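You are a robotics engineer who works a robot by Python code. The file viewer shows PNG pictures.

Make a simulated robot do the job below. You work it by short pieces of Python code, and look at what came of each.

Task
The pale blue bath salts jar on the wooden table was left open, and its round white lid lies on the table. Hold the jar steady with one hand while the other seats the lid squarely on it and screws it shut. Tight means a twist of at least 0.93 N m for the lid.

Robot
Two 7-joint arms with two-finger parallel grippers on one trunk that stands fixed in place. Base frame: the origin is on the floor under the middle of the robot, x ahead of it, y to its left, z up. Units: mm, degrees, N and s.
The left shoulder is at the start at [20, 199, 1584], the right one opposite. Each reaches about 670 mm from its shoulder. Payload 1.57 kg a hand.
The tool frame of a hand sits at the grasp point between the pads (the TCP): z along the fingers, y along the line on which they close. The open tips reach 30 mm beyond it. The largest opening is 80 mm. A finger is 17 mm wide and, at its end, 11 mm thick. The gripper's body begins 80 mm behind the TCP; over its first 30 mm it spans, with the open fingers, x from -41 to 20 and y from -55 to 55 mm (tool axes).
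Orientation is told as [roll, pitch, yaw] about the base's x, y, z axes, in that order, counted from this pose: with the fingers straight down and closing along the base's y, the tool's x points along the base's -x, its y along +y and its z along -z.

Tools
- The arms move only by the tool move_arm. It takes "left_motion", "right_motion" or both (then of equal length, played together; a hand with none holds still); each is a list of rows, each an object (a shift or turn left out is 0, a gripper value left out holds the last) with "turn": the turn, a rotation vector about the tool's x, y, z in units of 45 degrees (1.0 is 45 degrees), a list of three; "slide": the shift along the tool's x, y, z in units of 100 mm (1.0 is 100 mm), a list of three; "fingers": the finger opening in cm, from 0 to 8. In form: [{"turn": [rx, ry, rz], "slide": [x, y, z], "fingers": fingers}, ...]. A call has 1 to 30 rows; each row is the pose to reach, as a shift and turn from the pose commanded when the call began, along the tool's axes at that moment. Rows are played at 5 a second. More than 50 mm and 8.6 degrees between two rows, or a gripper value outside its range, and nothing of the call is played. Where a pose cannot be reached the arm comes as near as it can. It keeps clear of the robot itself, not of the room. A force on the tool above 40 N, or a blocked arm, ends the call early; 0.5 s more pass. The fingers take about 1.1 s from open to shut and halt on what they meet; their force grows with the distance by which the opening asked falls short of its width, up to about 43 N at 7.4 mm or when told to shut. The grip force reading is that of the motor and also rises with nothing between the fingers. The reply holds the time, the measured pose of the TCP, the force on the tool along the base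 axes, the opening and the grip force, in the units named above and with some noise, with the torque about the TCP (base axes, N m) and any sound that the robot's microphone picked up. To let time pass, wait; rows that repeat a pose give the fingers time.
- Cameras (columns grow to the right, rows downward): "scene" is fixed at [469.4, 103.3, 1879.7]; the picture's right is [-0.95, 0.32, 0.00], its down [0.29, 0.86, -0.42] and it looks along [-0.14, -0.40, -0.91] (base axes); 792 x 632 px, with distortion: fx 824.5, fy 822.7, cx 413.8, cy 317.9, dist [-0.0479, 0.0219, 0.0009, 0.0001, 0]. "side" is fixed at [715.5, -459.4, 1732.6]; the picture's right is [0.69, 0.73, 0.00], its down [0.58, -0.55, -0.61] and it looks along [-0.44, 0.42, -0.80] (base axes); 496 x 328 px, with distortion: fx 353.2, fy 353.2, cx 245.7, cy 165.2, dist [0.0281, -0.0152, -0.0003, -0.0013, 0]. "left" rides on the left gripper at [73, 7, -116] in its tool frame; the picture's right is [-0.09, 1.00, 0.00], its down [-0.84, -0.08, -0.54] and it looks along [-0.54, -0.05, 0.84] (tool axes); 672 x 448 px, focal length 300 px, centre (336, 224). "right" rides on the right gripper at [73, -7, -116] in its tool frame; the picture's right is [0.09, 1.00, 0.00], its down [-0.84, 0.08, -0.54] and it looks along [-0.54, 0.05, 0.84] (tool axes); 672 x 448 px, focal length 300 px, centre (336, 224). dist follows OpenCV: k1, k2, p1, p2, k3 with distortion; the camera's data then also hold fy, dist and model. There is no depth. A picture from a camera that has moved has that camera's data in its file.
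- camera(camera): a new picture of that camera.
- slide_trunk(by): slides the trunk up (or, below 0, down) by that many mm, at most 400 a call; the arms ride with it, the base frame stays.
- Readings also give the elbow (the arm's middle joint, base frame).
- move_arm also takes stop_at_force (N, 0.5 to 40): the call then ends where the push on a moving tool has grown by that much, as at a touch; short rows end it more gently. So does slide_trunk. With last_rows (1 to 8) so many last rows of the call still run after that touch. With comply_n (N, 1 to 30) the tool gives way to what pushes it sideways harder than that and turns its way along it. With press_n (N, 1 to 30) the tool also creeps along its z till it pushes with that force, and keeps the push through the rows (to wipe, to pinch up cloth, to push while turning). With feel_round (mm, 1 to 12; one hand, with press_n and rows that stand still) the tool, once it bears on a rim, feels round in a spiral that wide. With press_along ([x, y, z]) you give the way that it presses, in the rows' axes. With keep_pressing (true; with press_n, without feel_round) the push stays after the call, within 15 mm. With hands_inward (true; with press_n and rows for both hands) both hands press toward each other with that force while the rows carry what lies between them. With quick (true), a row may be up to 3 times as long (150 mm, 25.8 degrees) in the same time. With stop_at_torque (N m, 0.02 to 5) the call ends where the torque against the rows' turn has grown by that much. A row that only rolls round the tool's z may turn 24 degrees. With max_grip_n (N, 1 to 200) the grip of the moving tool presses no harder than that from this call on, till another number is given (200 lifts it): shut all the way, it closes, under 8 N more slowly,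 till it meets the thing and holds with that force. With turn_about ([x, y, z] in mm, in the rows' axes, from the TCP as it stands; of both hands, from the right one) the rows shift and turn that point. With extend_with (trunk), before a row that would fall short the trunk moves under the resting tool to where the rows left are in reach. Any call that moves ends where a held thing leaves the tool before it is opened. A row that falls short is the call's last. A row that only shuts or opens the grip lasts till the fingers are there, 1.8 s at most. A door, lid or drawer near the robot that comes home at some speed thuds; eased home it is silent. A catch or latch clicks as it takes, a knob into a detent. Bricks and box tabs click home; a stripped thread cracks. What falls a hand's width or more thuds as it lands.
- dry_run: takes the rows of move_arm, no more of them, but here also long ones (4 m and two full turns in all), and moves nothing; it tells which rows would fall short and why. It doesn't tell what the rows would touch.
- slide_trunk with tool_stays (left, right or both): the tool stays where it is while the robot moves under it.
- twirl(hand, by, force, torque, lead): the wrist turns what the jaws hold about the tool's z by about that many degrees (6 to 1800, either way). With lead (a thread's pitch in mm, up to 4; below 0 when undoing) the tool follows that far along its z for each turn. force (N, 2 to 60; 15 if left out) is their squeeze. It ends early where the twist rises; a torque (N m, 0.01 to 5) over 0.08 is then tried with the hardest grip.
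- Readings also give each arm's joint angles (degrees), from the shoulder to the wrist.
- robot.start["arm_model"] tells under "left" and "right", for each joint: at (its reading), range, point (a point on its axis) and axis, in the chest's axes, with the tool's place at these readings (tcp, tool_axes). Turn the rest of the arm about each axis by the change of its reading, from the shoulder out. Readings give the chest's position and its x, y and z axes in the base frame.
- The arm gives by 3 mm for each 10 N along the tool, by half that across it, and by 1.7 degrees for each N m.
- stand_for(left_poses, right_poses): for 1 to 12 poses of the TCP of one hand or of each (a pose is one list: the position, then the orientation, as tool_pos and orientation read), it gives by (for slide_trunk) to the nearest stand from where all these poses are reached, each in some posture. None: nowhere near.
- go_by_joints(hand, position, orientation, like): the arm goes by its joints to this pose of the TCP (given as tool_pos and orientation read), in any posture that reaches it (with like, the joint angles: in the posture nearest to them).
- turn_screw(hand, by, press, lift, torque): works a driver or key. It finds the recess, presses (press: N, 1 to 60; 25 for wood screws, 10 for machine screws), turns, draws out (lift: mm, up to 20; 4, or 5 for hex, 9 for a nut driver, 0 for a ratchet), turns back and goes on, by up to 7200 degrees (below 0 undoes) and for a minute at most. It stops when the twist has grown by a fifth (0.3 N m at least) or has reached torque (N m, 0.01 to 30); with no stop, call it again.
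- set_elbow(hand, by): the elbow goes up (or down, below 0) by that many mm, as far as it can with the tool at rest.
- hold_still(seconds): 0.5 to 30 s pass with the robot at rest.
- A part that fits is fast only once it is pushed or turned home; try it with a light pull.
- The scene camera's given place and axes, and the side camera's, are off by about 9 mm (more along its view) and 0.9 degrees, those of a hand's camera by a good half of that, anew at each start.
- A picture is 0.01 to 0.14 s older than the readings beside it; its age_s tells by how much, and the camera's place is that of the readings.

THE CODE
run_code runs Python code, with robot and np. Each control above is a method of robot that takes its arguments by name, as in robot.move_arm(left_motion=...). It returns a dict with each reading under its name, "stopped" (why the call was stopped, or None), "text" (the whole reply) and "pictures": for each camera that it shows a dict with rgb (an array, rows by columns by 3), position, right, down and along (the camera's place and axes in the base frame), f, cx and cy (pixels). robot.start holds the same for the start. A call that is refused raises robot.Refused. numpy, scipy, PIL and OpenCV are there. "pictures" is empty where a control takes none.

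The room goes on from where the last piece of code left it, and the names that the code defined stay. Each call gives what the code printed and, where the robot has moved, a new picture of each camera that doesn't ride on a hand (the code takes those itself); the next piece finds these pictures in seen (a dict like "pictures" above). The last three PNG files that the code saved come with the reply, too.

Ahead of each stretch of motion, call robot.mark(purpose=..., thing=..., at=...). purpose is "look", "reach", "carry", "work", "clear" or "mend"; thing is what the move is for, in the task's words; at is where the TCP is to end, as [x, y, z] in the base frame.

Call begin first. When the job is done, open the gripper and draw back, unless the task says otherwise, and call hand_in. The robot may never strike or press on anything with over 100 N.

Request:
begin()

```text
The code runs in /workdir/runs/start0.
t: 0.0
left_tool_pos: [312.7, 273.2, 1218.1]
left_orientation: [0.1, 0.0, 0.0]
left_ft_force: [0.6, -0.4, 0.4]
left_ft_torque: [0.0, -0.02, -0.03]
left_width: 79.9
left_gripper_force: 0.1
left_joint angles: [24.5, 47.9, -35.6, 98.8, 52.3, -92.2, 30.0]
left_elbow: [110.9, 365.7, 1438.0]
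right_tool_pos: [229.3, -261.5, 1190.6]
right_orientation: [0.0, 0.0, 0.1]
right_ft_force: [-0.7, -0.3, 1.1]
right_ft_torque: [0.07, 0.01, 0.02]
right_width: 80.1
right_gripper_force: 0.0
right_joint angles: [-5.1, 44.1, -16.8, 117.2, 39.7, -94.2, 30.2]
right_elbow: [28.9, -359.9, 1407.8]
trunk travel left (down, up): [-959.0, 281.0]
chest position: [0.7, 0.1, 1583.3]
chest axes: [[1.0, 0.0, 0.0], [0.0, 1.0, 0.0], [0.0, 0.0, 1.0]]
at 0 s; pictures: scene, side
```

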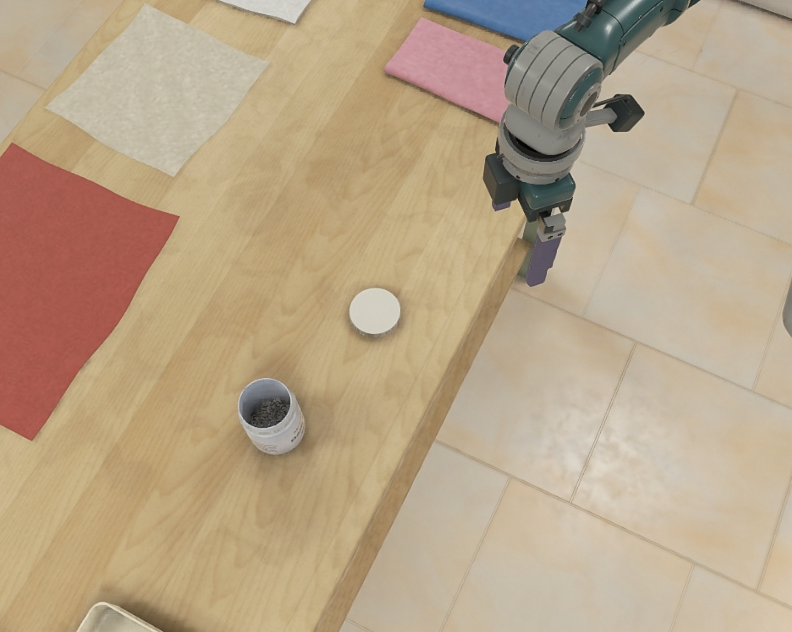

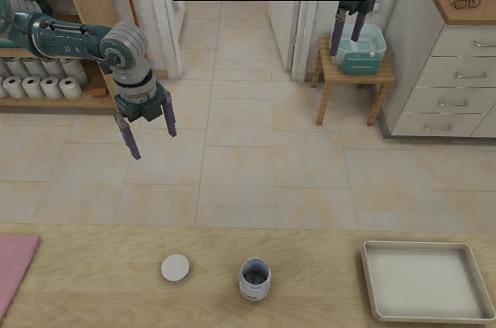

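```python
import cv2, json
from PIL import Image
print(robot.start.keys())
print(robot.start['text'])
P=robot.start['pictures']
for k,v in P.items():
    print(k,{a:b for a,b in v.items() if a!='rgb'})
print(json.dumps(robot.start['arm_model'],default=lambda o:np.array(o).tolist()))
def crop(p,box,s,name):
    im=Image.fromarray(p['rgb']).crop(box)
    im=im.resize((im.width*s,im.height*s),Image.BICUBIC); im.save(name)
crop(P['scene'],(220,270,420,470),5,'a.png')
crop(P['side'],(150,235,290,315),7,'b.png')
L=robot.camera(camera='left')['pictures']['left'];R=robot.camera(camera='right')['pictures']['right']
Image.fromarray(np.vstack([L['rgb'],R['rgb']])).save('c.png')
```

```text
dict_keys(['stopped', 'text', 't', 'left_tool_pos', 'left_orientation', 'left_ft_force', 'left_ft_torque', 'left_width', 'left_gripper_force', 'left_joint angles', 'left_elbow', 'right_tool_pos', 'right_orientation', 'right_ft_force', 'right_ft_torque', 'right_width', 'right_gripper_force', 'right_joint angles', 'right_elbow', 'trunk travel left (down, up)', 'chest position', 'chest axes', 'pictures', 'arm_model'])
t: 0.0
left_tool_pos: [312.7, 273.2, 1218.1]
left_orientation: [0.1, 0.0, 0.0]
left_ft_force: [0.6, -0.4, 0.4]
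left_ft_torque: [0.0, -0.02, -0.03]
left_width: 79.9
left_gripper_force: 0.1
left_joint angles: [24.5, 47.9, -35.6, 98.8, 52.3, -92.2, 30.0]
left_elbow: [110.9, 365.7, 1438.0]
right_tool_pos: [229.3, -261.5, 1190.6]
right_orientation: [0.0, 0.0, 0.1]
right_ft_force: [-0.7, -0.3, 1.1]
right_ft_torque: [0.07, 0.01, 0.02]
right_width: 80.1
right_gripper_force: 0.0
right_joint angles: [-5.1, 44.1, -16.8, 117.2, 39.7, -94.2, 30.2]
right_elbow: [28.9, -359.9, 1407.8]
trunk travel left (down, up): [-959.0, 281.0]
chest position: [0.7, 0.1, 1583.3]
chest axes: [[1.0, 0.0, 0.0], [0.0, 1.0, 0.0], [0.0, 0.0, 1.0]]
scene {'position': array([ 469.4,  103.3, 1879.7]), 'right': array([-0.9459,  0.3245,  0.    ]), 'down': array([ 0.2942,  0.8574, -0.4222]), 'along': array([-0.137 , -0.3994, -0.9065]), 'f': 824.5, 'cx': 413.8, 'cy': 317.9, 'fy': 822.7, 'dist': array([-0.0479,  0.0219,  0.0009,  0.0001,  0.    ]), 'model': 'radial', 'age_s': 0.111}
right {'position': array([ 156.1, -270.5, 1307.7]), 'right': array([-0.0935,  0.9956, -0.0019]), 'down': array([0.8366, 0.0796, 0.542 ]), 'along': array([ 0.5398,  0.0491, -0.8404]), 'f': 300.3, 'cx': 336.0, 'cy': 224.0, 'age_s': 0.103}
left {'position': array([ 238.8,  281.4, 1335.2]), 'right': array([ 9.140e-02,  9.958e-01, -5.000e-04]), 'down': array([ 0.8365, -0.0765,  0.5425]), 'along': array([ 0.5402, -0.0499, -0.8401]), 'f': 300.3, 'cx': 336.0, 'cy': 224.0, 'age_s': 0.117}
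side {'position': array([ 715.5, -459.4, 1732.6]), 'right': array([0.6885, 0.7252, 0.    ]), 'down': array([ 0.5767, -0.5476, -0.6063]), 'along': array([-0.4397,  0.4175, -0.7953]), 'f': 353.2, 'cx': 245.7, 'cy': 165.2, 'fy': 353.2, 'dist': array([ 0.0281, -0.0152, -0.0003, -0.0013,  0.    ]), 'model': 'radial', 'age_s': 0.116}
{"left": {"at": [24.5, 47.92, -35.62, 98.82, 52.29, -92.18, 29.98], "range": [[-66.0, 170.0], [-23.0, 147.0], [-147.0, 147.0], [2.0, 144.0], [-164.0, 164.0], [-115.0, 115.0], [-172.0, 172.0]], "point": [[20.0, 137.8, 0.0], [20.0, 198.9, 0.0], [39.9, 252.2, -43.8], [110.6, 366.3, -147.3], [182.6, 348.6, -160.7], [312.6, 273.6, -155.0], [312.5, 273.6, -210.0]], "axis": [[0.0, -1.0, 0.0], [0.91, 0.0, 0.4147], [-0.2779, -0.7422, 0.6098], [-0.2797, -0.5448, -0.7906], [-0.8655, 0.4994, -0.0379], [-0.4998, -0.8662, 0.0], [0.0, 0.0, 1.0]], "slides": [false, false, false, false, false, false, false], "tcp": [312.5, 273.6, -365.0], "tool_axes": [[-1.0, 0.0, 0.0], [0.0, 1.0, 0.0], [0.0, 0.0, -1.0]]}, "right": {"at": [-5.08, 44.1, -16.82, 117.19, 39.72, -94.2, 30.21], "range": [[-66.0, 170.0], [-23.0, 147.0], [-147.0, 147.0], [2.0, 144.0], [-164.0, 164.0], [-115.0, 115.0], [-172.0, 172.0]], "point": [[20.0, -137.8, 0.0], [20.0, -198.9, 0.0], [15.4, -248.9, -51.3], [29.3, -360.0, -178.6], [99.9, -338.2, -193.5], [229.2, -262.7, -182.6], [229.2, -262.7, -237.6]], "axis": [[0.0, -1.0, 0.0], [-0.9961, 0.0, 0.0886], [-0.0636, -0.6959, -0.7153], [0.3473, -0.6874, 0.6378], [0.8613, 0.5028, 0.0729], [0.5041, -0.8636, 0.0007], [0.0001, -0.0008, -1.0]], "slides": [false, false, false, false, false, false, false], "tcp": [229.2, -262.8, -392.6], "tool_axes": [[-1.0, -0.0011, -0.0001], [-0.0011, 1.0, -0.0008], [0.0001, -0.0008, -1.0]]}}
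at 0 s; pictures: a.png, b.png, c.png
```

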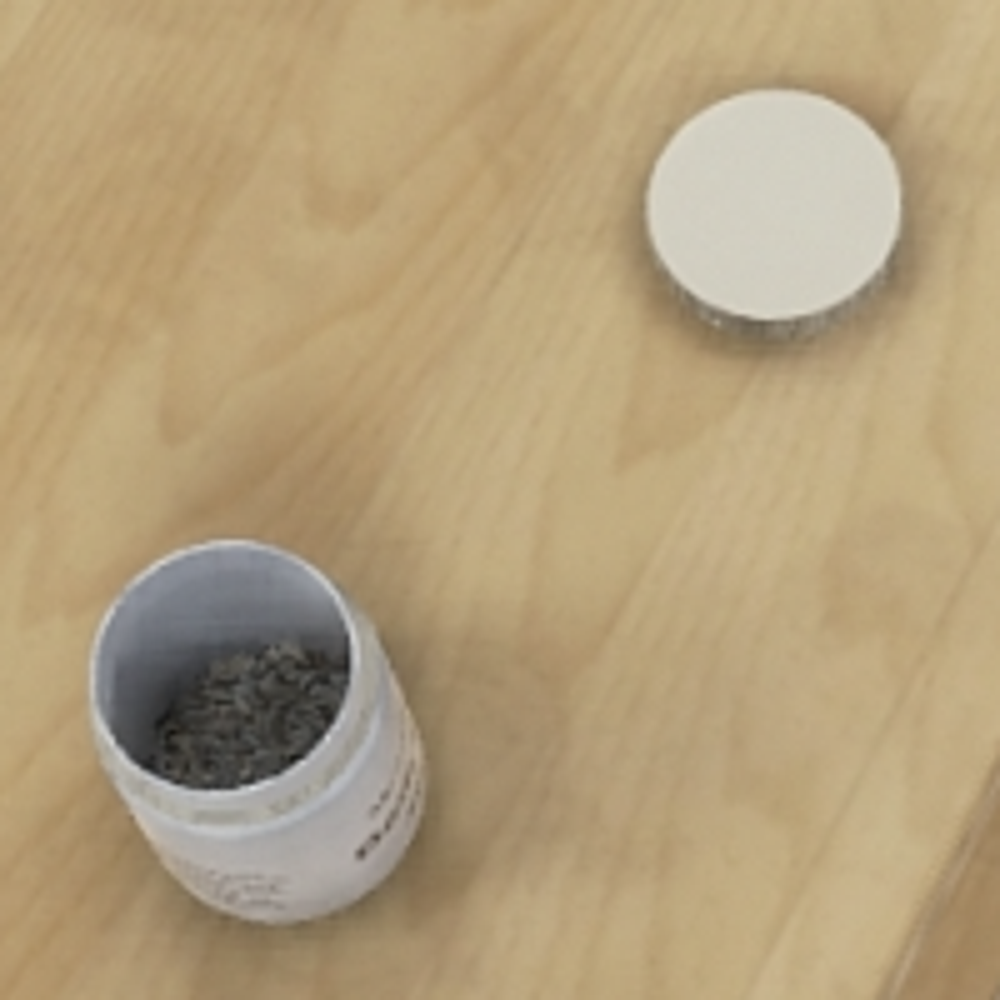

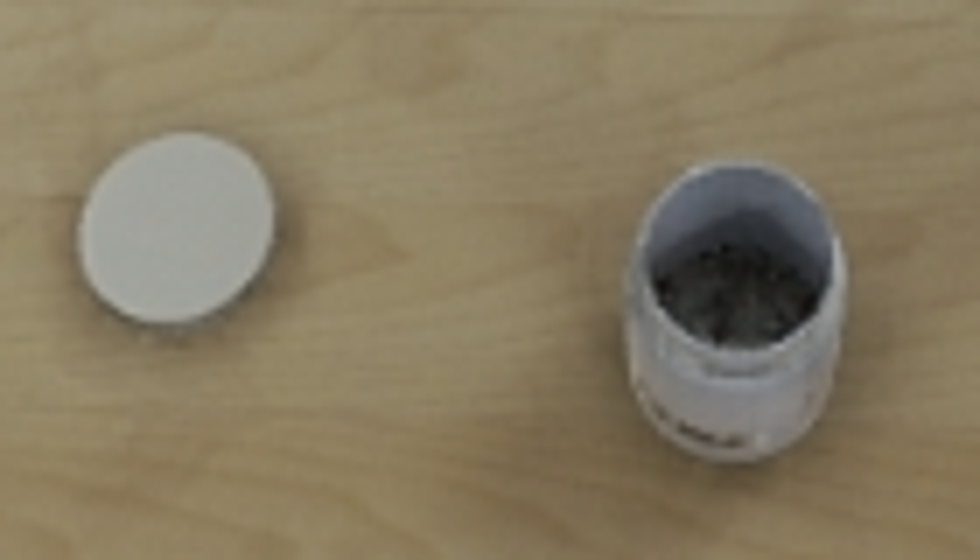

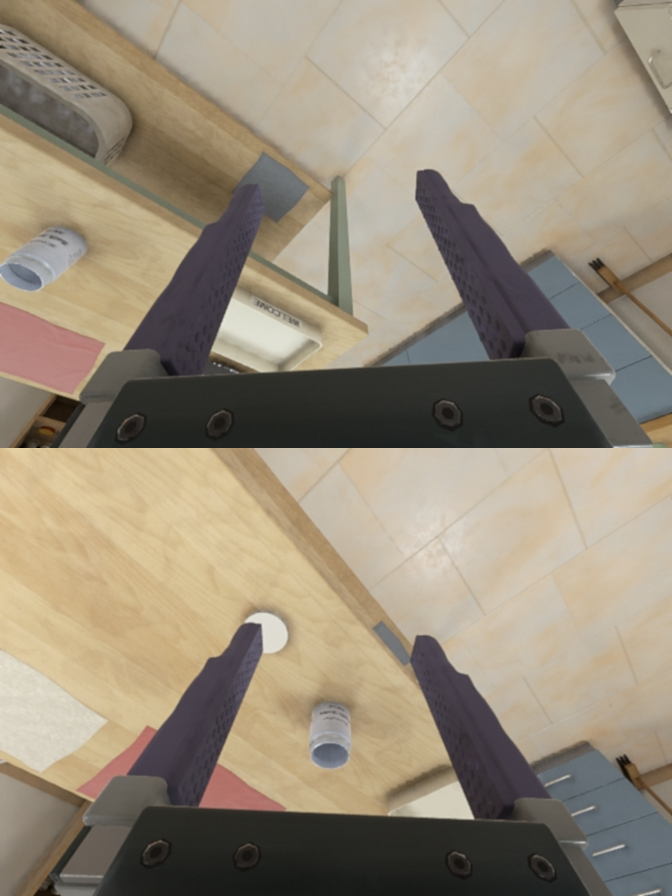

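```python
from scipy.optimize import least_squares
from scipy.spatial.transform import Rotation as Rot
def KD(p):
    K=np.array([[p['f'],0,p['cx']],[0,p.get('fy',p['f']),p['cy']],[0,0,1.]])
    return K,np.array(p.get('dist',np.zeros(5)),float)
def RC(p): return np.array([p['right'],p['down'],p['along']])
def ray(p,uv):
    K,D=KD(p); n=cv2.undistortPoints(np.array([[uv]],float),K,D)[0,0]
    d=RC(p).T@np.array([n[0],n[1],1]); return np.array(p['position']),d/np.linalg.norm(d)
def proj(p,X):
    K,D=KD(p); X=np.atleast_2d(X).astype(float)
    c=(X-p['position'])@RC(p).T
    return cv2.projectPoints(c,np.zeros(3),np.zeros(3),K,D)[0][:,0]
def tri(obs):
    A=np.zeros((3,3));b=np.zeros(3)
    rs=[ray(p,uv) for p,uv in obs]
    for o,d in rs:
        M=np.eye(3)-np.outer(d,d);A+=M;b+=M@o
    X=np.linalg.solve(A,b)
    return X,[np.linalg.norm(np.cross(X-o,d)) for o,d in rs]
def onz(p,uv,z):
    o,d=ray(p,uv); return o+d*(z-o[2])/d[2]
S0=P['scene'];D0=P['side'];L0=L;R0=R
lid=tri([(S0,(220+774/5-.5,270+204/5-.5)),(D0,(150+177/7-.5,235+228/7-.5))]);print(lid)
jar=tri([(S0,(220+225/5-.5,270+667/5-.5)),(D0,(150+739/7-.5,235+256/7-.5))]);print(jar)
jar4=tri([(S0,(220+225/5-.5,270+667/5-.5)),(D0,(150+739/7-.5,235+256/7-.5)),(R0,(329,754-448)),(L0,(20,277))]);print(jar4)
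print(np.linalg.norm(onz(S0,(220+647/5,311),lid[0][2])-onz(S0,(220+902/5,311),lid[0][2])))
print(np.linalg.norm(onz(S0,(220+91/5,403),jar[0][2])-onz(S0,(220+359/5,403),jar[0][2])))
crop(R0,(220,140,380,340),5,'a.png');crop(L0,(0,200,120,310),7,'b.png')
```

```text
(array([ 363.91764842, -358.88256017,  897.20059382]), [np.float64(3.1418935584595054), np.float64(3.141893558459514)])
(array([ 527.54699619, -247.89349799,  981.33803183]), [np.float64(3.785069140154761), np.float64(3.7850691401546785)])
(array([ 525.18033662, -248.64204113,  978.17530356]), [np.float64(6.086193284301036), np.float64(1.870774025038457), np.float64(1.8359689262936099), np.float64(3.802145247845013)])
67.33340435339908
61.763578238090915
at 0 s; pictures: a.png, b.png
```

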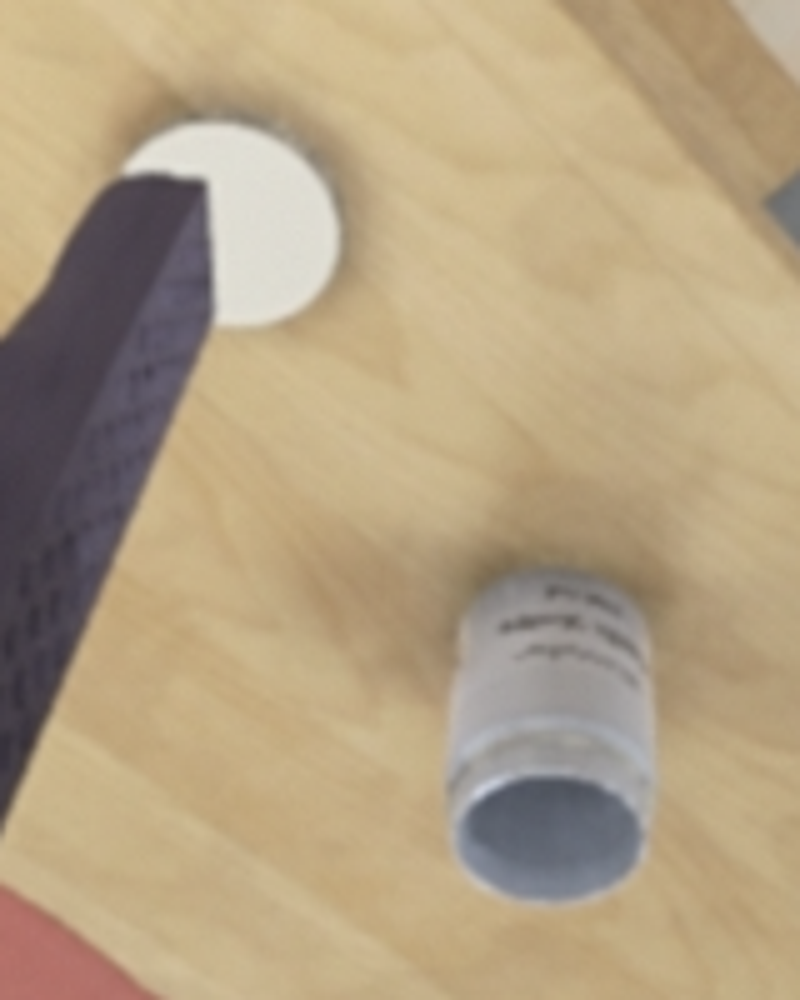

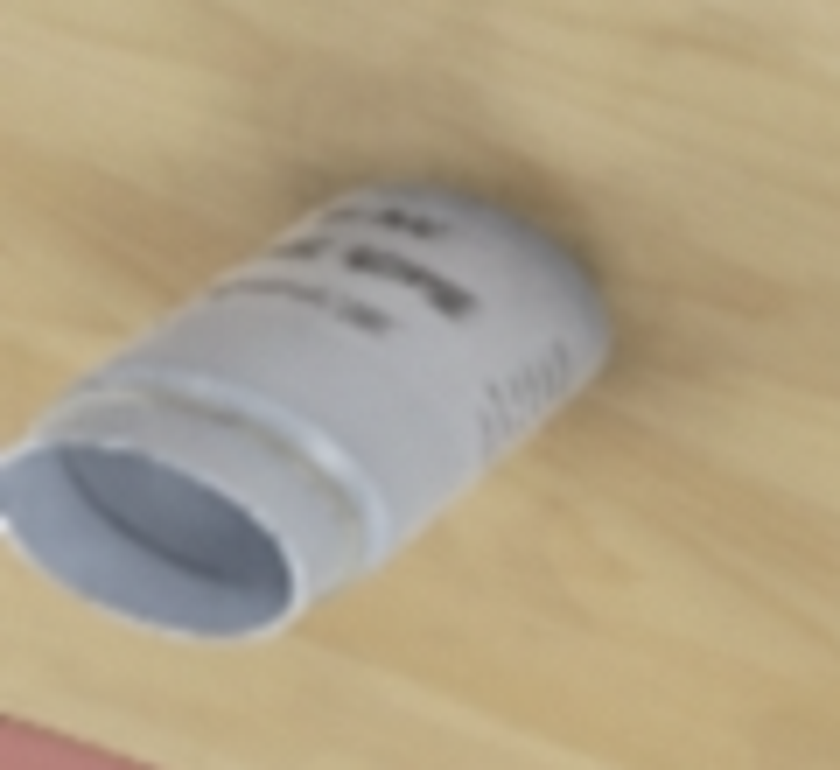

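```python
AM=robot.start['arm_model']
def fk(hand,q,full=False):
    m=AM[hand]; R=np.eye(3); t=np.zeros(3); pts=[]
    for i in range(7):
        a=np.array(m['axis'][i]);a=a/np.linalg.norm(a);p=np.array(m['point'][i])
        pts.append(R@p+t)
        Ri=Rot.from_rotvec(a*np.radians(q[i]-m['at'][i])).as_matrix()
        t=R@(p-Ri@p)+t; R=R@Ri
    T=R@np.array(m['tcp'])+t; A=R@np.array(m['tool_axes']).T
    return (T,A,np.array(pts)) if full else (T,A)
for e in [2,5,10,15,20,25,30,40,50,60]:
    q=list(AM['right']['at']);q[3]=e
    T,A,pts=fk('right',q,True);print(e,np.linalg.norm(pts[5]-pts[1]))
for uv in [(527,225),(420,430),(316,630)]: print(onz(S0,uv,880))
for uv in [(0,223),(250,228),(495,234)]: print(onz(D0,uv,880))
print('tray',[onz(D0,uv,900).round() for uv in [(362,241),(468,244),(374,320)]])
print('red',[onz(S0,uv,880).round() for uv in [(180,216),(32,440)]])
print('pink',[onz(S0,uv,890).round() for uv in [(386,70),(500,122)]],onz(D0,(40,237),890))
R00=np.diag([-1.,1,-1])
def rpy2R(o): return Rot.from_euler('xyz',o,degrees=True).as_matrix()@R00
def R2rpy(R): return Rot.from_matrix(R@R00.T).as_euler('xyz',degrees=True)
for x in [525,490,480,470,460]:
    try: print(x,robot.stand_for(right_poses=[[x,-240,995,0,0,0]])['text'])
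    except Exception as e: print(e)
```

```text
2 460.9244054580604
5 461.92885490980154
10 462.90029168731365
15 462.99195684833904
20 462.2036750792916
25 460.53695402456475
30 457.9949815664494
40 450.3063976881027
50 439.1967382697748
60 424.75102633161987
[ 119.7247718 -422.641953   880.       ]
[ 361.547056   -187.12489286  880.        ]
[ 5.52015908e+02 -5.41525827e-01  8.80000000e+02]
[ -66.27271303 -620.87956987  880.        ]
[ 405.03595765 -148.72158668  880.        ]
[859.41452193 306.44119918 880.        ]
tray [array([634.,  25., 900.]), array([822., 212., 900.]), array([ 763., -113.,  900.])]
red [array([ 582., -598.,  880.]), array([ 830., -333.,  880.])]
pink [array([ 223., -748.,  890.]), array([  93., -597.,  890.])] [  53.9413833 -561.101019   890.       ]
525 by: None
490 by: None
480 by: None
470 by: None
460 by: None
at 0 s; pictures: scene, side
```

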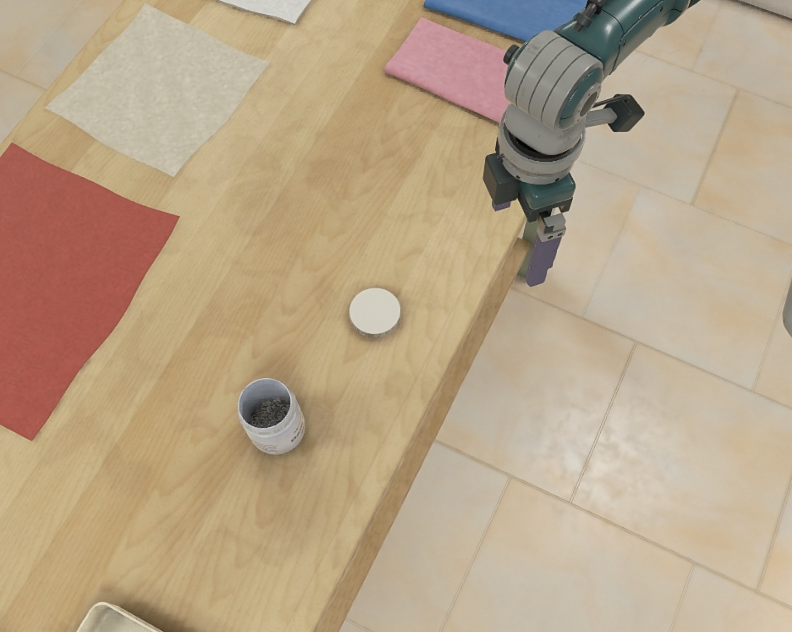

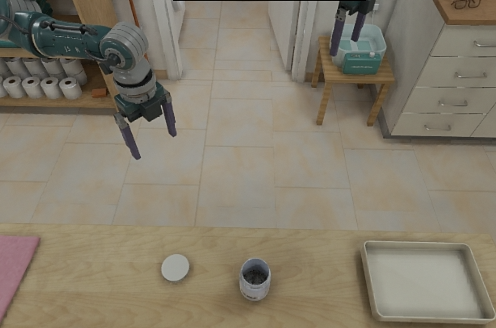

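```python
for x in [455,450,440,430,420,400,380]:
    print('R',x,robot.stand_for(right_poses=[[x,-215,995,0,0,0]])['text'])
print('lid',robot.stand_for(right_poses=[[364,-359,912,0,0,0]])['text'])
def sideR(yaw,tilt,up=True):
    y=np.radians(yaw);t=np.radians(tilt)
    z=np.array([np.cos(y)*np.cos(t),np.sin(y)*np.cos(t),-np.sin(t)])
    x=np.array([np.cos(y)*np.sin(t),np.sin(y)*np.sin(t),np.cos(t)])*(1 if up else -1)
    return np.column_stack([x,np.cross(z,x),z])
J=np.array([525,-249,932.])
for up in [True,False]:
  for back in [0,10,20,30,40,60,90]:
    Rm=sideR(-41.6,10,up); h=Rm[:,2].copy();h[2]=0;h/=np.linalg.norm(h)
    p=J-h*back
    print('L',up,back,robot.stand_for(left_poses=[list(p)+list(R2rpy(Rm))])['text'])
```

```text
R 455 by: -400.0
R 450 by: -400.0
R 440 by: -400.0
R 430 by: -400.0
R 420 by: -400.0
R 400 by: -400.0
R 380 by: -300.0
lid by: -400.0
L True 0 by: None
L True 10 by: None
L True 20 by: None
L True 30 by: -600.0
L True 40 by: -600.0
L True 60 by: -600.0
L True 90 by: -600.0
L False 0 by: None
L False 10 by: None
L False 20 by: None
L False 30 by: -600.0
L False 40 by: -600.0
L False 60 by: -600.0
L False 90 by: -600.0
at 0 s; pictures: scene, side
```

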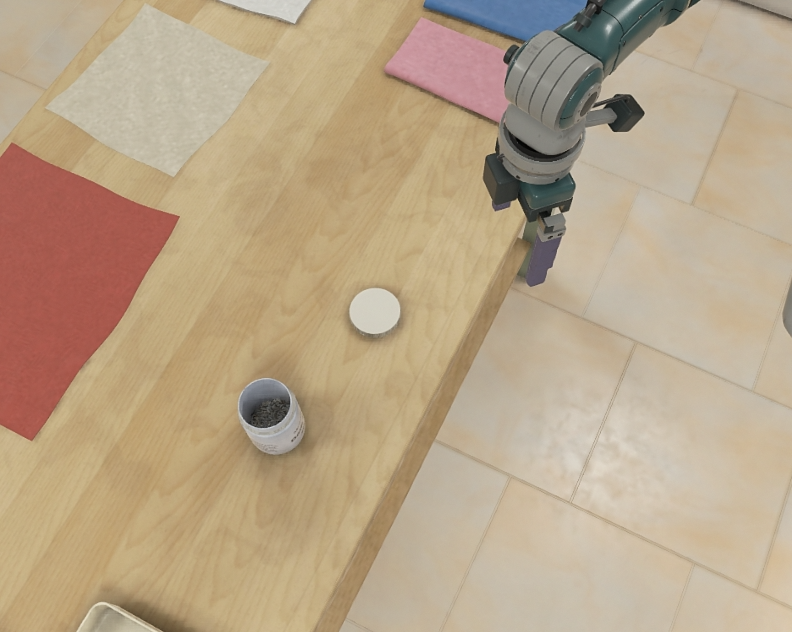

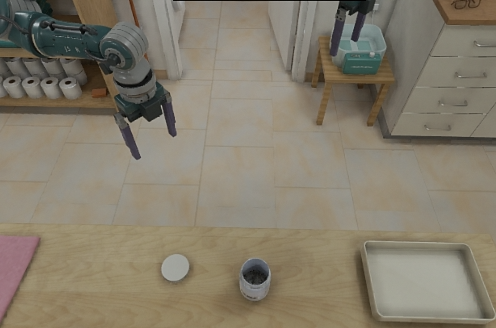

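```python
def row_to(p0,Rc,p1,R1,fingers=None):
    r={'slide':list(Rc.T@(np.array(p1)-p0)/100),'turn':list(np.degrees(Rot.from_matrix(Rc.T@R1).as_rotvec())/45)}
    r={k:[float(a) for a in v] for k,v in r.items()}
    if fingers is not None: r['fingers']=float(fingers)
    return r
st=robot.start
CMD={h:[np.array(st[h+'_tool_pos'],float),rpy2R(st[h+'_orientation'])] for h in ['left','right']}
for x in [455,465,470,475,480,490]:
    r=robot.dry_run(right_motion=[row_to(*CMD['right'],[x,-199,1583-210],R00)])
    print(x-20,r['text'])
```

```text
435 every row is in reach
445 every row is in reach
450 every row is in reach
455 every row is in reach
460 every row is in reach
470 right hand would fall short: row 1 (row 1: the arm is stretched; short by 7.0 mm and 0.0 degrees; no clear posture reaches the last pose from here; it does with the tool turned by [0.0, -15.0, 0.0] degrees about the base axes; with extend_with the robot looks for a place from which the rows are in reach)
at 0 s; pictures: scene, side
```

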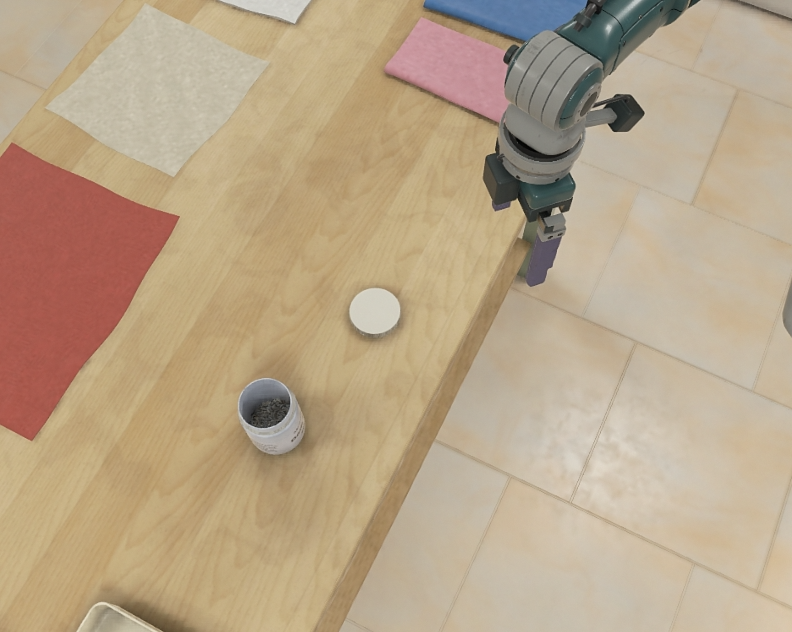

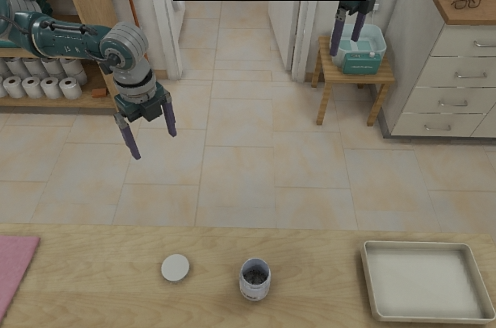

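```python
def ik(hand,p,Rm,chest_z,q0,w=0.002,margin=1):
    lo=np.array(AM[hand]['range'])[:,0]+margin;hi=np.array(AM[hand]['range'])[:,1]-margin
    c=np.array([0.7,0.1,chest_z]);q0=np.clip(np.array(q0,float),lo+1e-3,hi-1e-3)
    def f(q):
        T,A=fk(hand,q)
        return np.r_[T+c-p,np.degrees(Rot.from_matrix(Rm.T@A).as_rotvec())*4,w*(q-q0)]
    s=least_squares(f,q0,bounds=(lo,hi));return s.x,np.linalg.norm(s.fun[:3]),np.linalg.norm(s.fun[3:6])/4
for yaw in [-41.6,-48,-55]:
  for back in [5,10,15,20,25]:
    Rm=sideR(yaw,8,True); h=Rm[:,2].copy();h[2]=0;h/=np.linalg.norm(h)
    p=J-h*back
    q,e1,e2=ik('left',p,Rm,1000,[80,-15,-80,45,0,0,-80])
    r=robot.dry_run(left_motion=[row_to(*CMD['left'],p+[0,0,583]-h*100,Rm),row_to(*CMD['left'],p+[0,0,583],Rm)])
    print(yaw,back,q.round(),round(e1,1),round(e2,1),r['text'])
```

```text
-41.6 5 [  84.  -22.  -90.   39.    9.  -20. -103.] 12.5 0.6 left hand would fall short: row 1, 2 (row 1: the arm would meet the robot's body; short by 32.0 mm and 8.0 degrees; no clear posture reaches the last pose from here; with extend_with the robot looks for a place from which the rows are in reach)
-41.6 10 [  83.  -22.  -90.   40.    9.  -20. -102.] 7.8 0.4 left hand would fall short: row 1, 2 (row 1: the arm would meet the robot's body; short by 29.0 mm and 8.0 degrees; no clear posture reaches the last pose from here; with extend_with the robot looks for a place from which the rows are in reach)
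-41.6 15 [  83.  -22.  -90.   40.    9.  -21. -102.] 3.2 0.2 left hand would fall short: row 1, 2 (row 1: the arm would meet the robot's body; short by 31.0 mm and 8.0 degrees; another posture of the arm reaches the last pose; with extend_with the robot looks for a place from which the rows are in reach)
-41.6 20 [ 86. -21. -96.  42.   8. -22. -95.] 0.0 0.0 left hand would fall short: row 1, 2 (row 1: the arm would meet the robot's body; short by 29.0 mm and 8.0 degrees; another posture of the arm reaches the last pose; with extend_with the robot looks for a place from which the rows are in reach)
-41.6 25 [ 86. -19. -96.  47.   7. -24. -94.] 0.0 0.0 left hand would fall short: row 1, 2 (row 1: the arm would meet the robot's body; short by 27.0 mm and 7.0 degrees; another posture of the arm reaches the last pose; with extend_with the robot looks for a place from which the rows are in reach)
-48 5 [  84.  -22.  -90.   34.   24.   -9. -118.] 9.9 0.2 left hand would fall short: row 1, 2 (row 1: the arm would meet the robot's body; short by 10.0 mm and 3.0 degrees; no clear posture reaches the last pose from here; with extend_with the robot looks for a place from which the rows are in reach)
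-48 10 [  84.  -22.  -90.   34.   24.   -9. -118.] 4.9 0.1 left hand would fall short: row 1, 2 (row 1: the arm would meet the robot's body; short by 9.0 mm and 2.0 degrees; the last pose is in reach with the trunk moved by -50.0 mm; with extend_with the robot looks for a place from which the rows are in reach)
-48 15 [  85.  -22.  -94.   34.   21.   -9. -111.] 0.0 0.0 left hand would fall short: row 1, 2 (row 1: the arm would meet the robot's body; short by 6.0 mm and 2.0 degrees; another posture of the arm reaches the last pose; with extend_with the robot looks for a place from which the rows are in reach)
-48 20 [  89.  -20. -102.   40.    7.  -11.  -88.] 0.0 0.0 left hand would fall short: row 1, 2 (row 1: the arm would meet the robot's body; short by 9.0 mm and 2.0 degrees; another posture of the arm reaches the last pose; with extend_with the robot looks for a place from which the rows are in reach)
-48 25 [  89.  -17. -101.   45.    7.  -13.  -89.] 0.0 0.0 left hand would fall short: row 1, 2 (row 1: the arm would meet the robot's body; short by 8.0 mm and 2.0 degrees; another posture of the arm reaches the last pose; with extend_with the robot looks for a place from which the rows are in reach)
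-55 5 [ 84. -22. -90.  28. -48.   6. -47.] 11.9 0.5 left hand would fall short: row 2 (row 2: joint 2 at its end (1 is at the shoulder); short by 11.0 mm and 0.0 degrees; no clear posture reaches the last pose from here; with extend_with the robot looks for a place from which the rows are in reach)
-55 10 [ 84. -22. -90.  28. -45.   6. -50.] 7.2 0.3 left hand would fall short: row 2 (row 2: joint 2 at its end (1 is at the shoulder); short by 9.0 mm and 0.0 degrees; no clear posture reaches the last pose from here; with extend_with the robot looks for a place from which the rows are in reach)
-55 15 [ 84. -22. -90.  27. -41.   7. -54.] 2.5 0.1 left hand would fall short: row 2 (row 2: joint 2 at its end (1 is at the shoulder); short by 6.0 mm and 0.0 degrees; another posture of the arm reaches the last pose; with extend_with the robot looks for a place from which the rows are in reach)
-55 20 [  88.  -20. -101.   31.   -4.    4.  -79.] 0.0 0.0 every row is in reach
-55 25 [  88.  -17. -101.   37.   -2.    1.  -81.] 0.0 0.0 every row is in reach
at 0 s; pictures: scene, side
```

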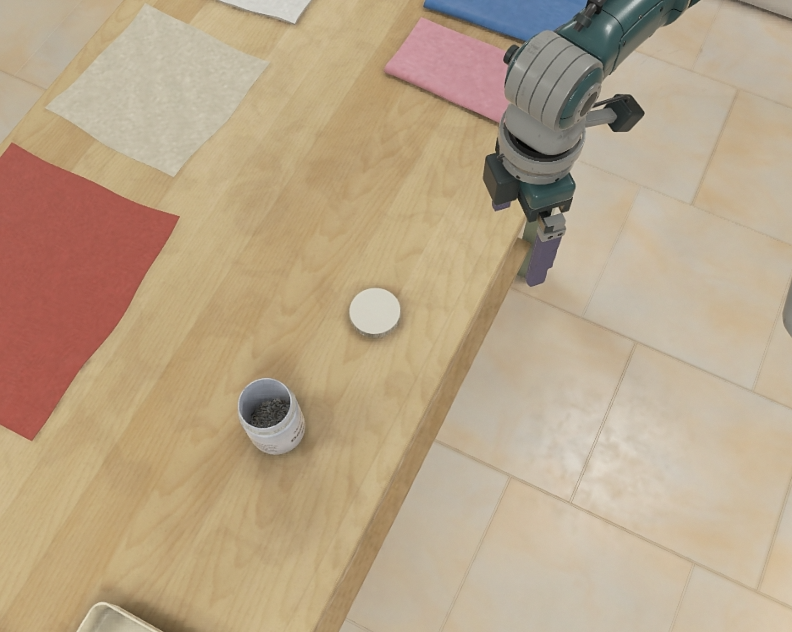

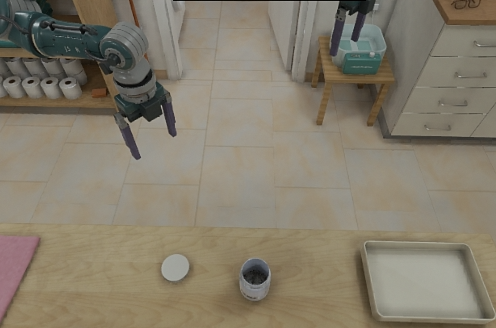

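```python
from scipy.spatial.transform import Slerp
def ease(n,a=0.25):
    t=(np.arange(n)+.5)/n; v=np.minimum(1,np.minimum(t,1-t)/a); s=np.cumsum(v); return s/s[-1]
def path(p0,Ra,p1,Rb,n,ctrl=None,a=0.25):
    rv=Rot.from_matrix(Ra.T@Rb).as_rotvec();out=[]
    p0=np.array(p0,float);p1=np.array(p1,float)
    for s in ease(n,a):
        if ctrl is None: p=p0+(p1-p0)*s
        else:
            pts=[p0]+[np.array(c,float) for c in ctrl]+[p1]
            while len(pts)>1: pts=[u*(1-s)+v*s for u,v in zip(pts[:-1],pts[1:])]
            p=pts[0]
        out.append((p,Ra@Rot.from_rotvec(rv*s).as_matrix()))
    return out
def rows(hand,poses,fingers=None):
    return [row_to(*CMD[hand],p,Rm,fingers) for p,Rm in poses]
def downR(yaw,tilt=0,tdir=0):
    ax=np.array([np.sin(np.radians(tdir)),-np.cos(np.radians(tdir)),0])
    return Rot.from_rotvec(ax*np.radians(tilt)).as_matrix()@rpy2R([0,0,yaw])
def hdir(yaw): return np.array([np.cos(np.radians(yaw)),np.sin(np.radians(yaw)),0])
up=lambda H:np.array([0,0,1583.3-H])
W=np.array([435,-215,932.])
for yaw in [-48,-50,-52,-54]:
    Rm=sideR(yaw,7)
    ps=path(*CMD['left'],J-hdir(yaw)*80+up(990),Rm,16,a=0.05)
    ps+=[(J-hdir(yaw)*b+up(990),Rm) for b in [50,30,22,18,15,12]]
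    ps+=[(W-hdir(-62)*18+up(H),sideR(-62,7)) for H in [990,1050,1100,1130,1160]]
    print(yaw,robot.dry_run(left_motion=rows('left',ps))['text'])
for tilt in [0,10,20,30]:
    ps=path(*CMD['right'],np.array([364,-359,965])+up(990),downR(150,tilt,-25),16,a=0.05)
    print(tilt,robot.dry_run(right_motion=rows('right',ps))['text'])
for H in [1100,1130,1160]:
    ps=path(*CMD['right'],np.array([364,-359,912])+up(H),downR(150),8,a=0.05)
    ps+=[(np.array([435,-215,1030])+up(H),downR(170))]
    ps+=[(np.array([435,-215,995])+up(H),downR(y)) for y in range(180,-161,-20)]
    print(H,robot.dry_run(right_motion=rows('right',ps))['text'])
```

```text
-48 left hand would fall short: row 16, 17, 18, 19, 20, 21, 22, 23 (row 16: the arm would meet the robot's body; short by 11.0 mm and 3.0 degrees; another posture of the arm reaches the last pose; with extend_with the robot looks for a place from which the rows are in reach)
-50 left hand would fall short: row 16, 17, 18, 19, 20, 21, 22 (row 16: the arm would meet the robot's body; short by 11.0 mm and 3.0 degrees; another posture of the arm reaches the last pose; with extend_with the robot looks for a place from which the rows are in reach)
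-52 every row is in reach
-54 left hand would fall short: row 23 (row 23: the arm would meet the robot's body; short by 37.0 mm and 3.0 degrees; another posture of the arm reaches the last pose; with extend_with the robot looks for a place from which the rows are in reach)
0 right hand would fall short: row 12, 13, 14, 15, 16 (row 12: the arm would meet the robot's body; short by 18.0 mm and 7.0 degrees; the last pose is in reach with the trunk moved by 100.0 mm; with extend_with the robot looks for a place from which the rows are in reach)
10 right hand would fall short: row 10, 11, 12, 13, 14, 15, 16 (row 10: the arm would meet the robot's body; short by 3.0 mm and 1.0 degrees; the last pose is in reach with the trunk moved by 100.0 mm; with extend_with the robot looks for a place from which the rows are in reach)
20 right hand would fall short: row 10, 11, 12, 13, 14, 15, 16 (row 10: the arm would meet the robot's body; short by 7.0 mm and 2.0 degrees; the last pose is in reach with the trunk moved by 150.0 mm; with extend_with the robot looks for a place from which the rows are in reach)
30 right hand would fall short: row 11, 12, 13, 14, 15, 16 (row 11: the arm would meet the robot's body; short by 22.0 mm and 8.0 degrees; the last pose is in reach with the trunk moved by 150.0 mm; with extend_with the robot looks for a place from which the rows are in reach)
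1100 right hand would fall short: row 9, 10, 11, 12, 13, 14, 15, 16, 17, 18, 19, 20, 21, 22, 23, 24, 25, 26, 27 (row 9: the arm would meet the robot's body; short by 62.0 mm and 6.0 degrees; the last pose is in reach with the trunk moved by 50.0 mm; with extend_with the robot looks for a place from which the rows are in reach)
1130 right hand would fall short: row 9, 27 (row 9: the arm would meet the robot's body; short by 24.0 mm and 2.0 degrees; another posture of the arm reaches the last pose; with extend_with the robot looks for a place from which the rows are in reach)
1160 right hand would fall short: row 27 (row 27: joint 6, 7 at its end (1 is at the shoulder); short by 1.0 mm and 14.0 degrees; another posture of the arm reaches the last pose; with extend_with the robot looks for a place from which the rows are in reach)
at 0 s; pictures: scene, side
```

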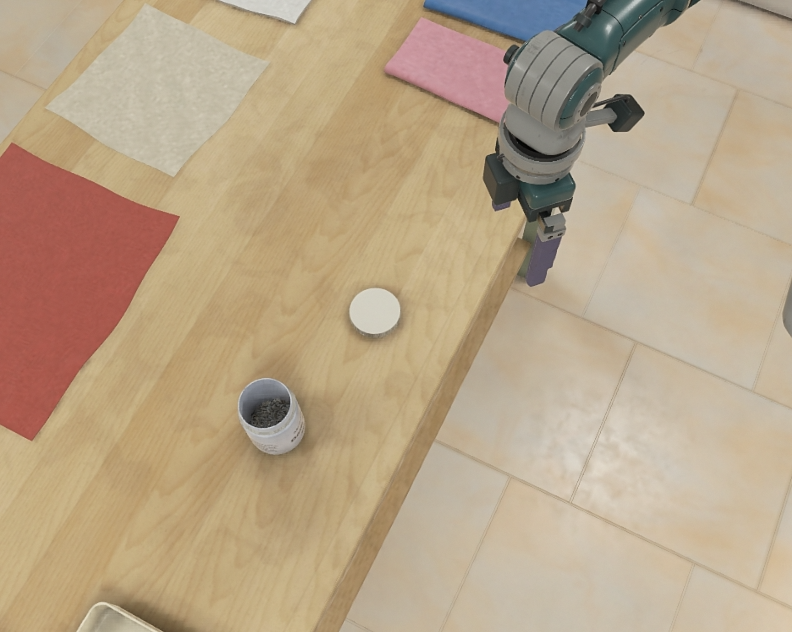

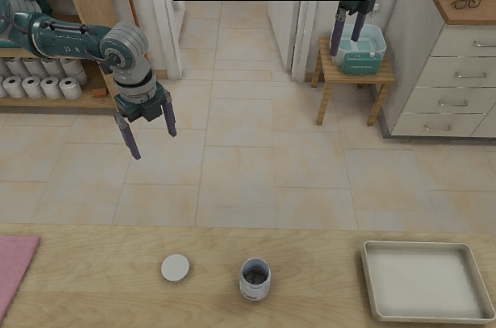

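```python
def ik_e(hand,p,Rm,chest_z,q0,ez):
    lo=np.array(AM[hand]['range'])[:,0]+.5;hi=np.array(AM[hand]['range'])[:,1]-.5
    c=np.array([0.7,0.1,chest_z]);q0=np.clip(np.array(q0,float),lo+1e-3,hi-1e-3)
    def f(q):
        T,A,pts=fk(hand,q,True)
        return np.r_[T+c-p,np.degrees(Rot.from_matrix(Rm.T@A).as_rotvec())*4,0.05*(pts[3][2]-ez)]
    s=least_squares(f,q0,bounds=(lo,hi));return s.x.round(1),round(np.linalg.norm(s.fun[:6]),1),(fk(hand,s.x,True)[2][3]+c).round()
q0=[70,50,-70,65,80,-95,-130]
for ez in [0,40,80,110,140,170]:
    print(ez)
    print('  hover',ik_e('right',np.array([364,-359,965]),downR(150),990,q0,ez))
    print('  hover tilt',ik_e('right',np.array([364,-359,965]),downR(150,10,-25),990,q0,ez))
    print('  pick',ik_e('right',np.array([364,-359,912]),downR(150),1140,q0,ez-110))
    print('  seat',ik_e('right',np.array([435,-215,1025]),downR(170),1140,q0,ez-60))
for ez in [-60,-30,-10,10]:
    print(ez,ik_e('left',J-hdir(-51)*80,sideR(-51,7),990,[85,0,-95,80,5,-20,-95],ez),ik_e('left',J-hdir(-51)*15,sideR(-51,7),990,[85,0,-95,80,5,-20,-95],ez))
```

```text
0
  hover (array([ 123.3,   51.8,  -99.4,   62. ,  100.4, -114.5, -139.2]), np.float64(0.3), array([ 164., -371., 1079.]))
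  hover tilt (array([ 114.7,   59.7,  -81.4,   79.5,   89.7, -114.5, -130.9]), np.float64(0.2), array([ 149., -392., 1053.]))
  pick (array([  46.2,   49. ,  -22.1,   83.1,   56.1, -114.5, -140.2]), np.float64(0.0), array([ 156., -373., 1044.]))
  seat (array([  89.2,   27.6,  -60.4,   59.7,   73.6, -114.5, -141.7]), np.float64(0.2), array([ 243., -290., 1150.]))
40
  hover (array([ 123.4,   51.8,  -99.5,   62. ,  100.4, -114.5, -139.3]), np.float64(0.1), array([ 164., -371., 1079.]))
  hover tilt (array([ 114.8,   59.7,  -81.5,   79.4,   89.8, -114.5, -130.9]), np.float64(0.1), array([ 149., -392., 1053.]))
  pick (array([  53.5,   56.5,  -38.5,   83.1,   67.7, -106.2, -135.5]), np.float64(0.0), array([ 150., -389., 1070.]))
  seat (array([  89.3,   27.6,  -60.5,   59.7,   73.7, -114.5, -141.7]), np.float64(0.1), array([ 243., -290., 1150.]))
80
  hover (array([ 123.4,   51.7,  -99.5,   61.9,  100.5, -114.5, -139.3]), np.float64(0.0), array([ 164., -371., 1079.]))
  hover tilt (array([ 125.4,   59.7,  -97.6,   79.4,   96.2, -108.8, -131.3]), np.float64(0.0), array([ 139., -392., 1070.]))
  pick (array([  72.4,   63.5,  -69. ,   83.1,   81.7,  -94.1, -132.1]), np.float64(0.0), array([ 146., -402., 1110.]))
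  seat (array([  92.7,   29. ,  -68.2,   59.6,   79.9, -111. , -140.9]), np.float64(0.0), array([ 241., -294., 1160.]))
110
  hover (array([ 133.7,   49.4, -119.6,   61.9,  111.5, -107.4, -141.5]), np.float64(0.0), array([ 155., -366., 1100.]))
  hover tilt (array([ 142.2,   56.3, -124. ,   79.4,  107.3,  -98.8, -133.4]), np.float64(0.0), array([ 125., -386., 1100.]))
  pick (array([  91.3,   64.6,  -96.1,   83.1,   91.1,  -85.2, -131.6]), np.float64(0.0), array([ 147., -404., 1140.]))
  seat (array([ 103.3,   30.7,  -90.8,   59.6,   96.9, -100.9, -140.6]), np.float64(0.0), array([ 234., -299., 1190.]))
140
  hover (array([ 144.7,   42.2, -146.2,   61.9,  128.4,  -97.5, -147.3]), np.float64(0.0), array([ 146., -349., 1130.]))
  hover tilt (array([ 153.7,   49.4, -145.9,   79.4,  119. ,  -89.1, -137.5]), np.float64(0.0), array([ 114., -371., 1130.]))
  pick (array([ 109. ,   61.8, -122.1,   83.1,  100.9,  -76.2, -132.5]), np.float64(0.0), array([ 151., -399., 1170.]))
  seat (array([ 113.9,   28.8, -113.4,   59.6,  113.5,  -91.2, -143.2]), np.float64(0.0), array([ 227., -293., 1220.]))
170
  hover (array([ 144.8,   42.1, -146.5,   61.9,  128.6,  -97.4, -147.4]), np.float64(0.0), array([ 146., -349., 1130.]))
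  hover tilt (array([ 154. ,   49.1, -146.5,   79.4,  119.4,  -88.8, -137.7]), np.float64(0.0), array([ 114., -370., 1131.]))
  pick (array([ 121.8,   55.5, -144.1,   83.1,  112.3,  -66.8, -135.5]), np.float64(0.0), array([ 158., -387., 1200.]))
  seat (array([ 123.6,   22.5, -137.6,   59.6,  133.5,  -81.5, -149.7]), np.float64(0.0), array([ 221., -274., 1250.]))
-60 (array([  73.9,    0.6,  -75.6,   76.4,   18.1,  -26.7, -127.7]), np.float64(0.0), array([253., 176., 930.])) (array([  78.9,  -22.2,  -72. ,   32.5,   57.3,  -10. , -171.5]), np.float64(0.3), array([230.,  85., 957.]))
-30 (array([  82.5,    1.9,  -87.6,   76.4,   10.2,  -24.4, -106.6]), np.float64(0.0), array([259., 181., 960.])) (array([  80. ,  -22.1,  -75.1,   32. ,   59. ,   -9. , -169.6]), np.float64(0.0), array([231.,  85., 960.]))
-10 (array([ 88.2,   1.8, -95.4,  76.4,   3.9, -23.7, -91.7]), np.float64(0.0), array([260., 180., 980.])) (array([  88.7,  -21.9, -101.4,   32.1,   13.2,   -2.6,  -94.2]), np.float64(0.0), array([233.,  86., 980.]))
10 (array([  93.8,    0.8, -103.2,   76.4,   -2.8,  -23.6,  -76.3]), np.float64(0.0), array([ 260.,  177., 1000.])) (array([  91.6,  -22.5, -110.3,   32.4,  -35.7,   -3.4,  -35.3]), np.float64(0.2), array([232.,  85., 987.]))
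at 0 s; pictures: none, as the robot has not moved
```

```python
def grab(cam,n=4):
    ps=[robot.camera(camera=cam)['pictures'][cam] for _ in range(n)]
    p=dict(ps[0]); p['rgb']=np.mean([q['rgb'].astype(np.float32) for q in ps],0).round().astype(np.uint8)
    p['fl']=np.mean([q['rgb'].astype(np.float32) for q in ps],0)
    for k in ['position','right','down','along']: p[k]=np.mean([q[k] for q in ps],0)
    U,_,V=np.linalg.svd(RC(p));M=U@V;p['right'],p['down'],p['along']=M
    p['cam']=cam
    return p
S0=grab('scene',6);D0=grab('side',6);L0=grab('left',6);R0=grab('right',6)
def ortho(p,z,x0=100,x1=900,y0=-750,y1=150,res=1.5):
    xs=np.arange(x0,x1,res);ys=np.arange(y1,y0,-res)
    X,Y=np.meshgrid(xs,ys);Pts=np.stack([X.ravel(),Y.ravel(),np.full(X.size,z)],1)
    uv=proj(p,Pts).reshape(*X.shape,2).astype(np.float32)
    uv[(((Pts-p['position'])@p['along'])<=10).reshape(X.shape)]=-10
    return cv2.remap(p['rgb'],uv[...,0],uv[...,1],cv2.INTER_CUBIC)
O=[ortho(p,880) for p in [S0,D0,L0,R0]]
Image.fromarray(np.vstack([np.hstack(O[:2]),np.hstack(O[2:])])).save('a.png')
print(robot.camera(camera='left')['text'])
```

```text
taken
at 0 s; pictures: a.png
```

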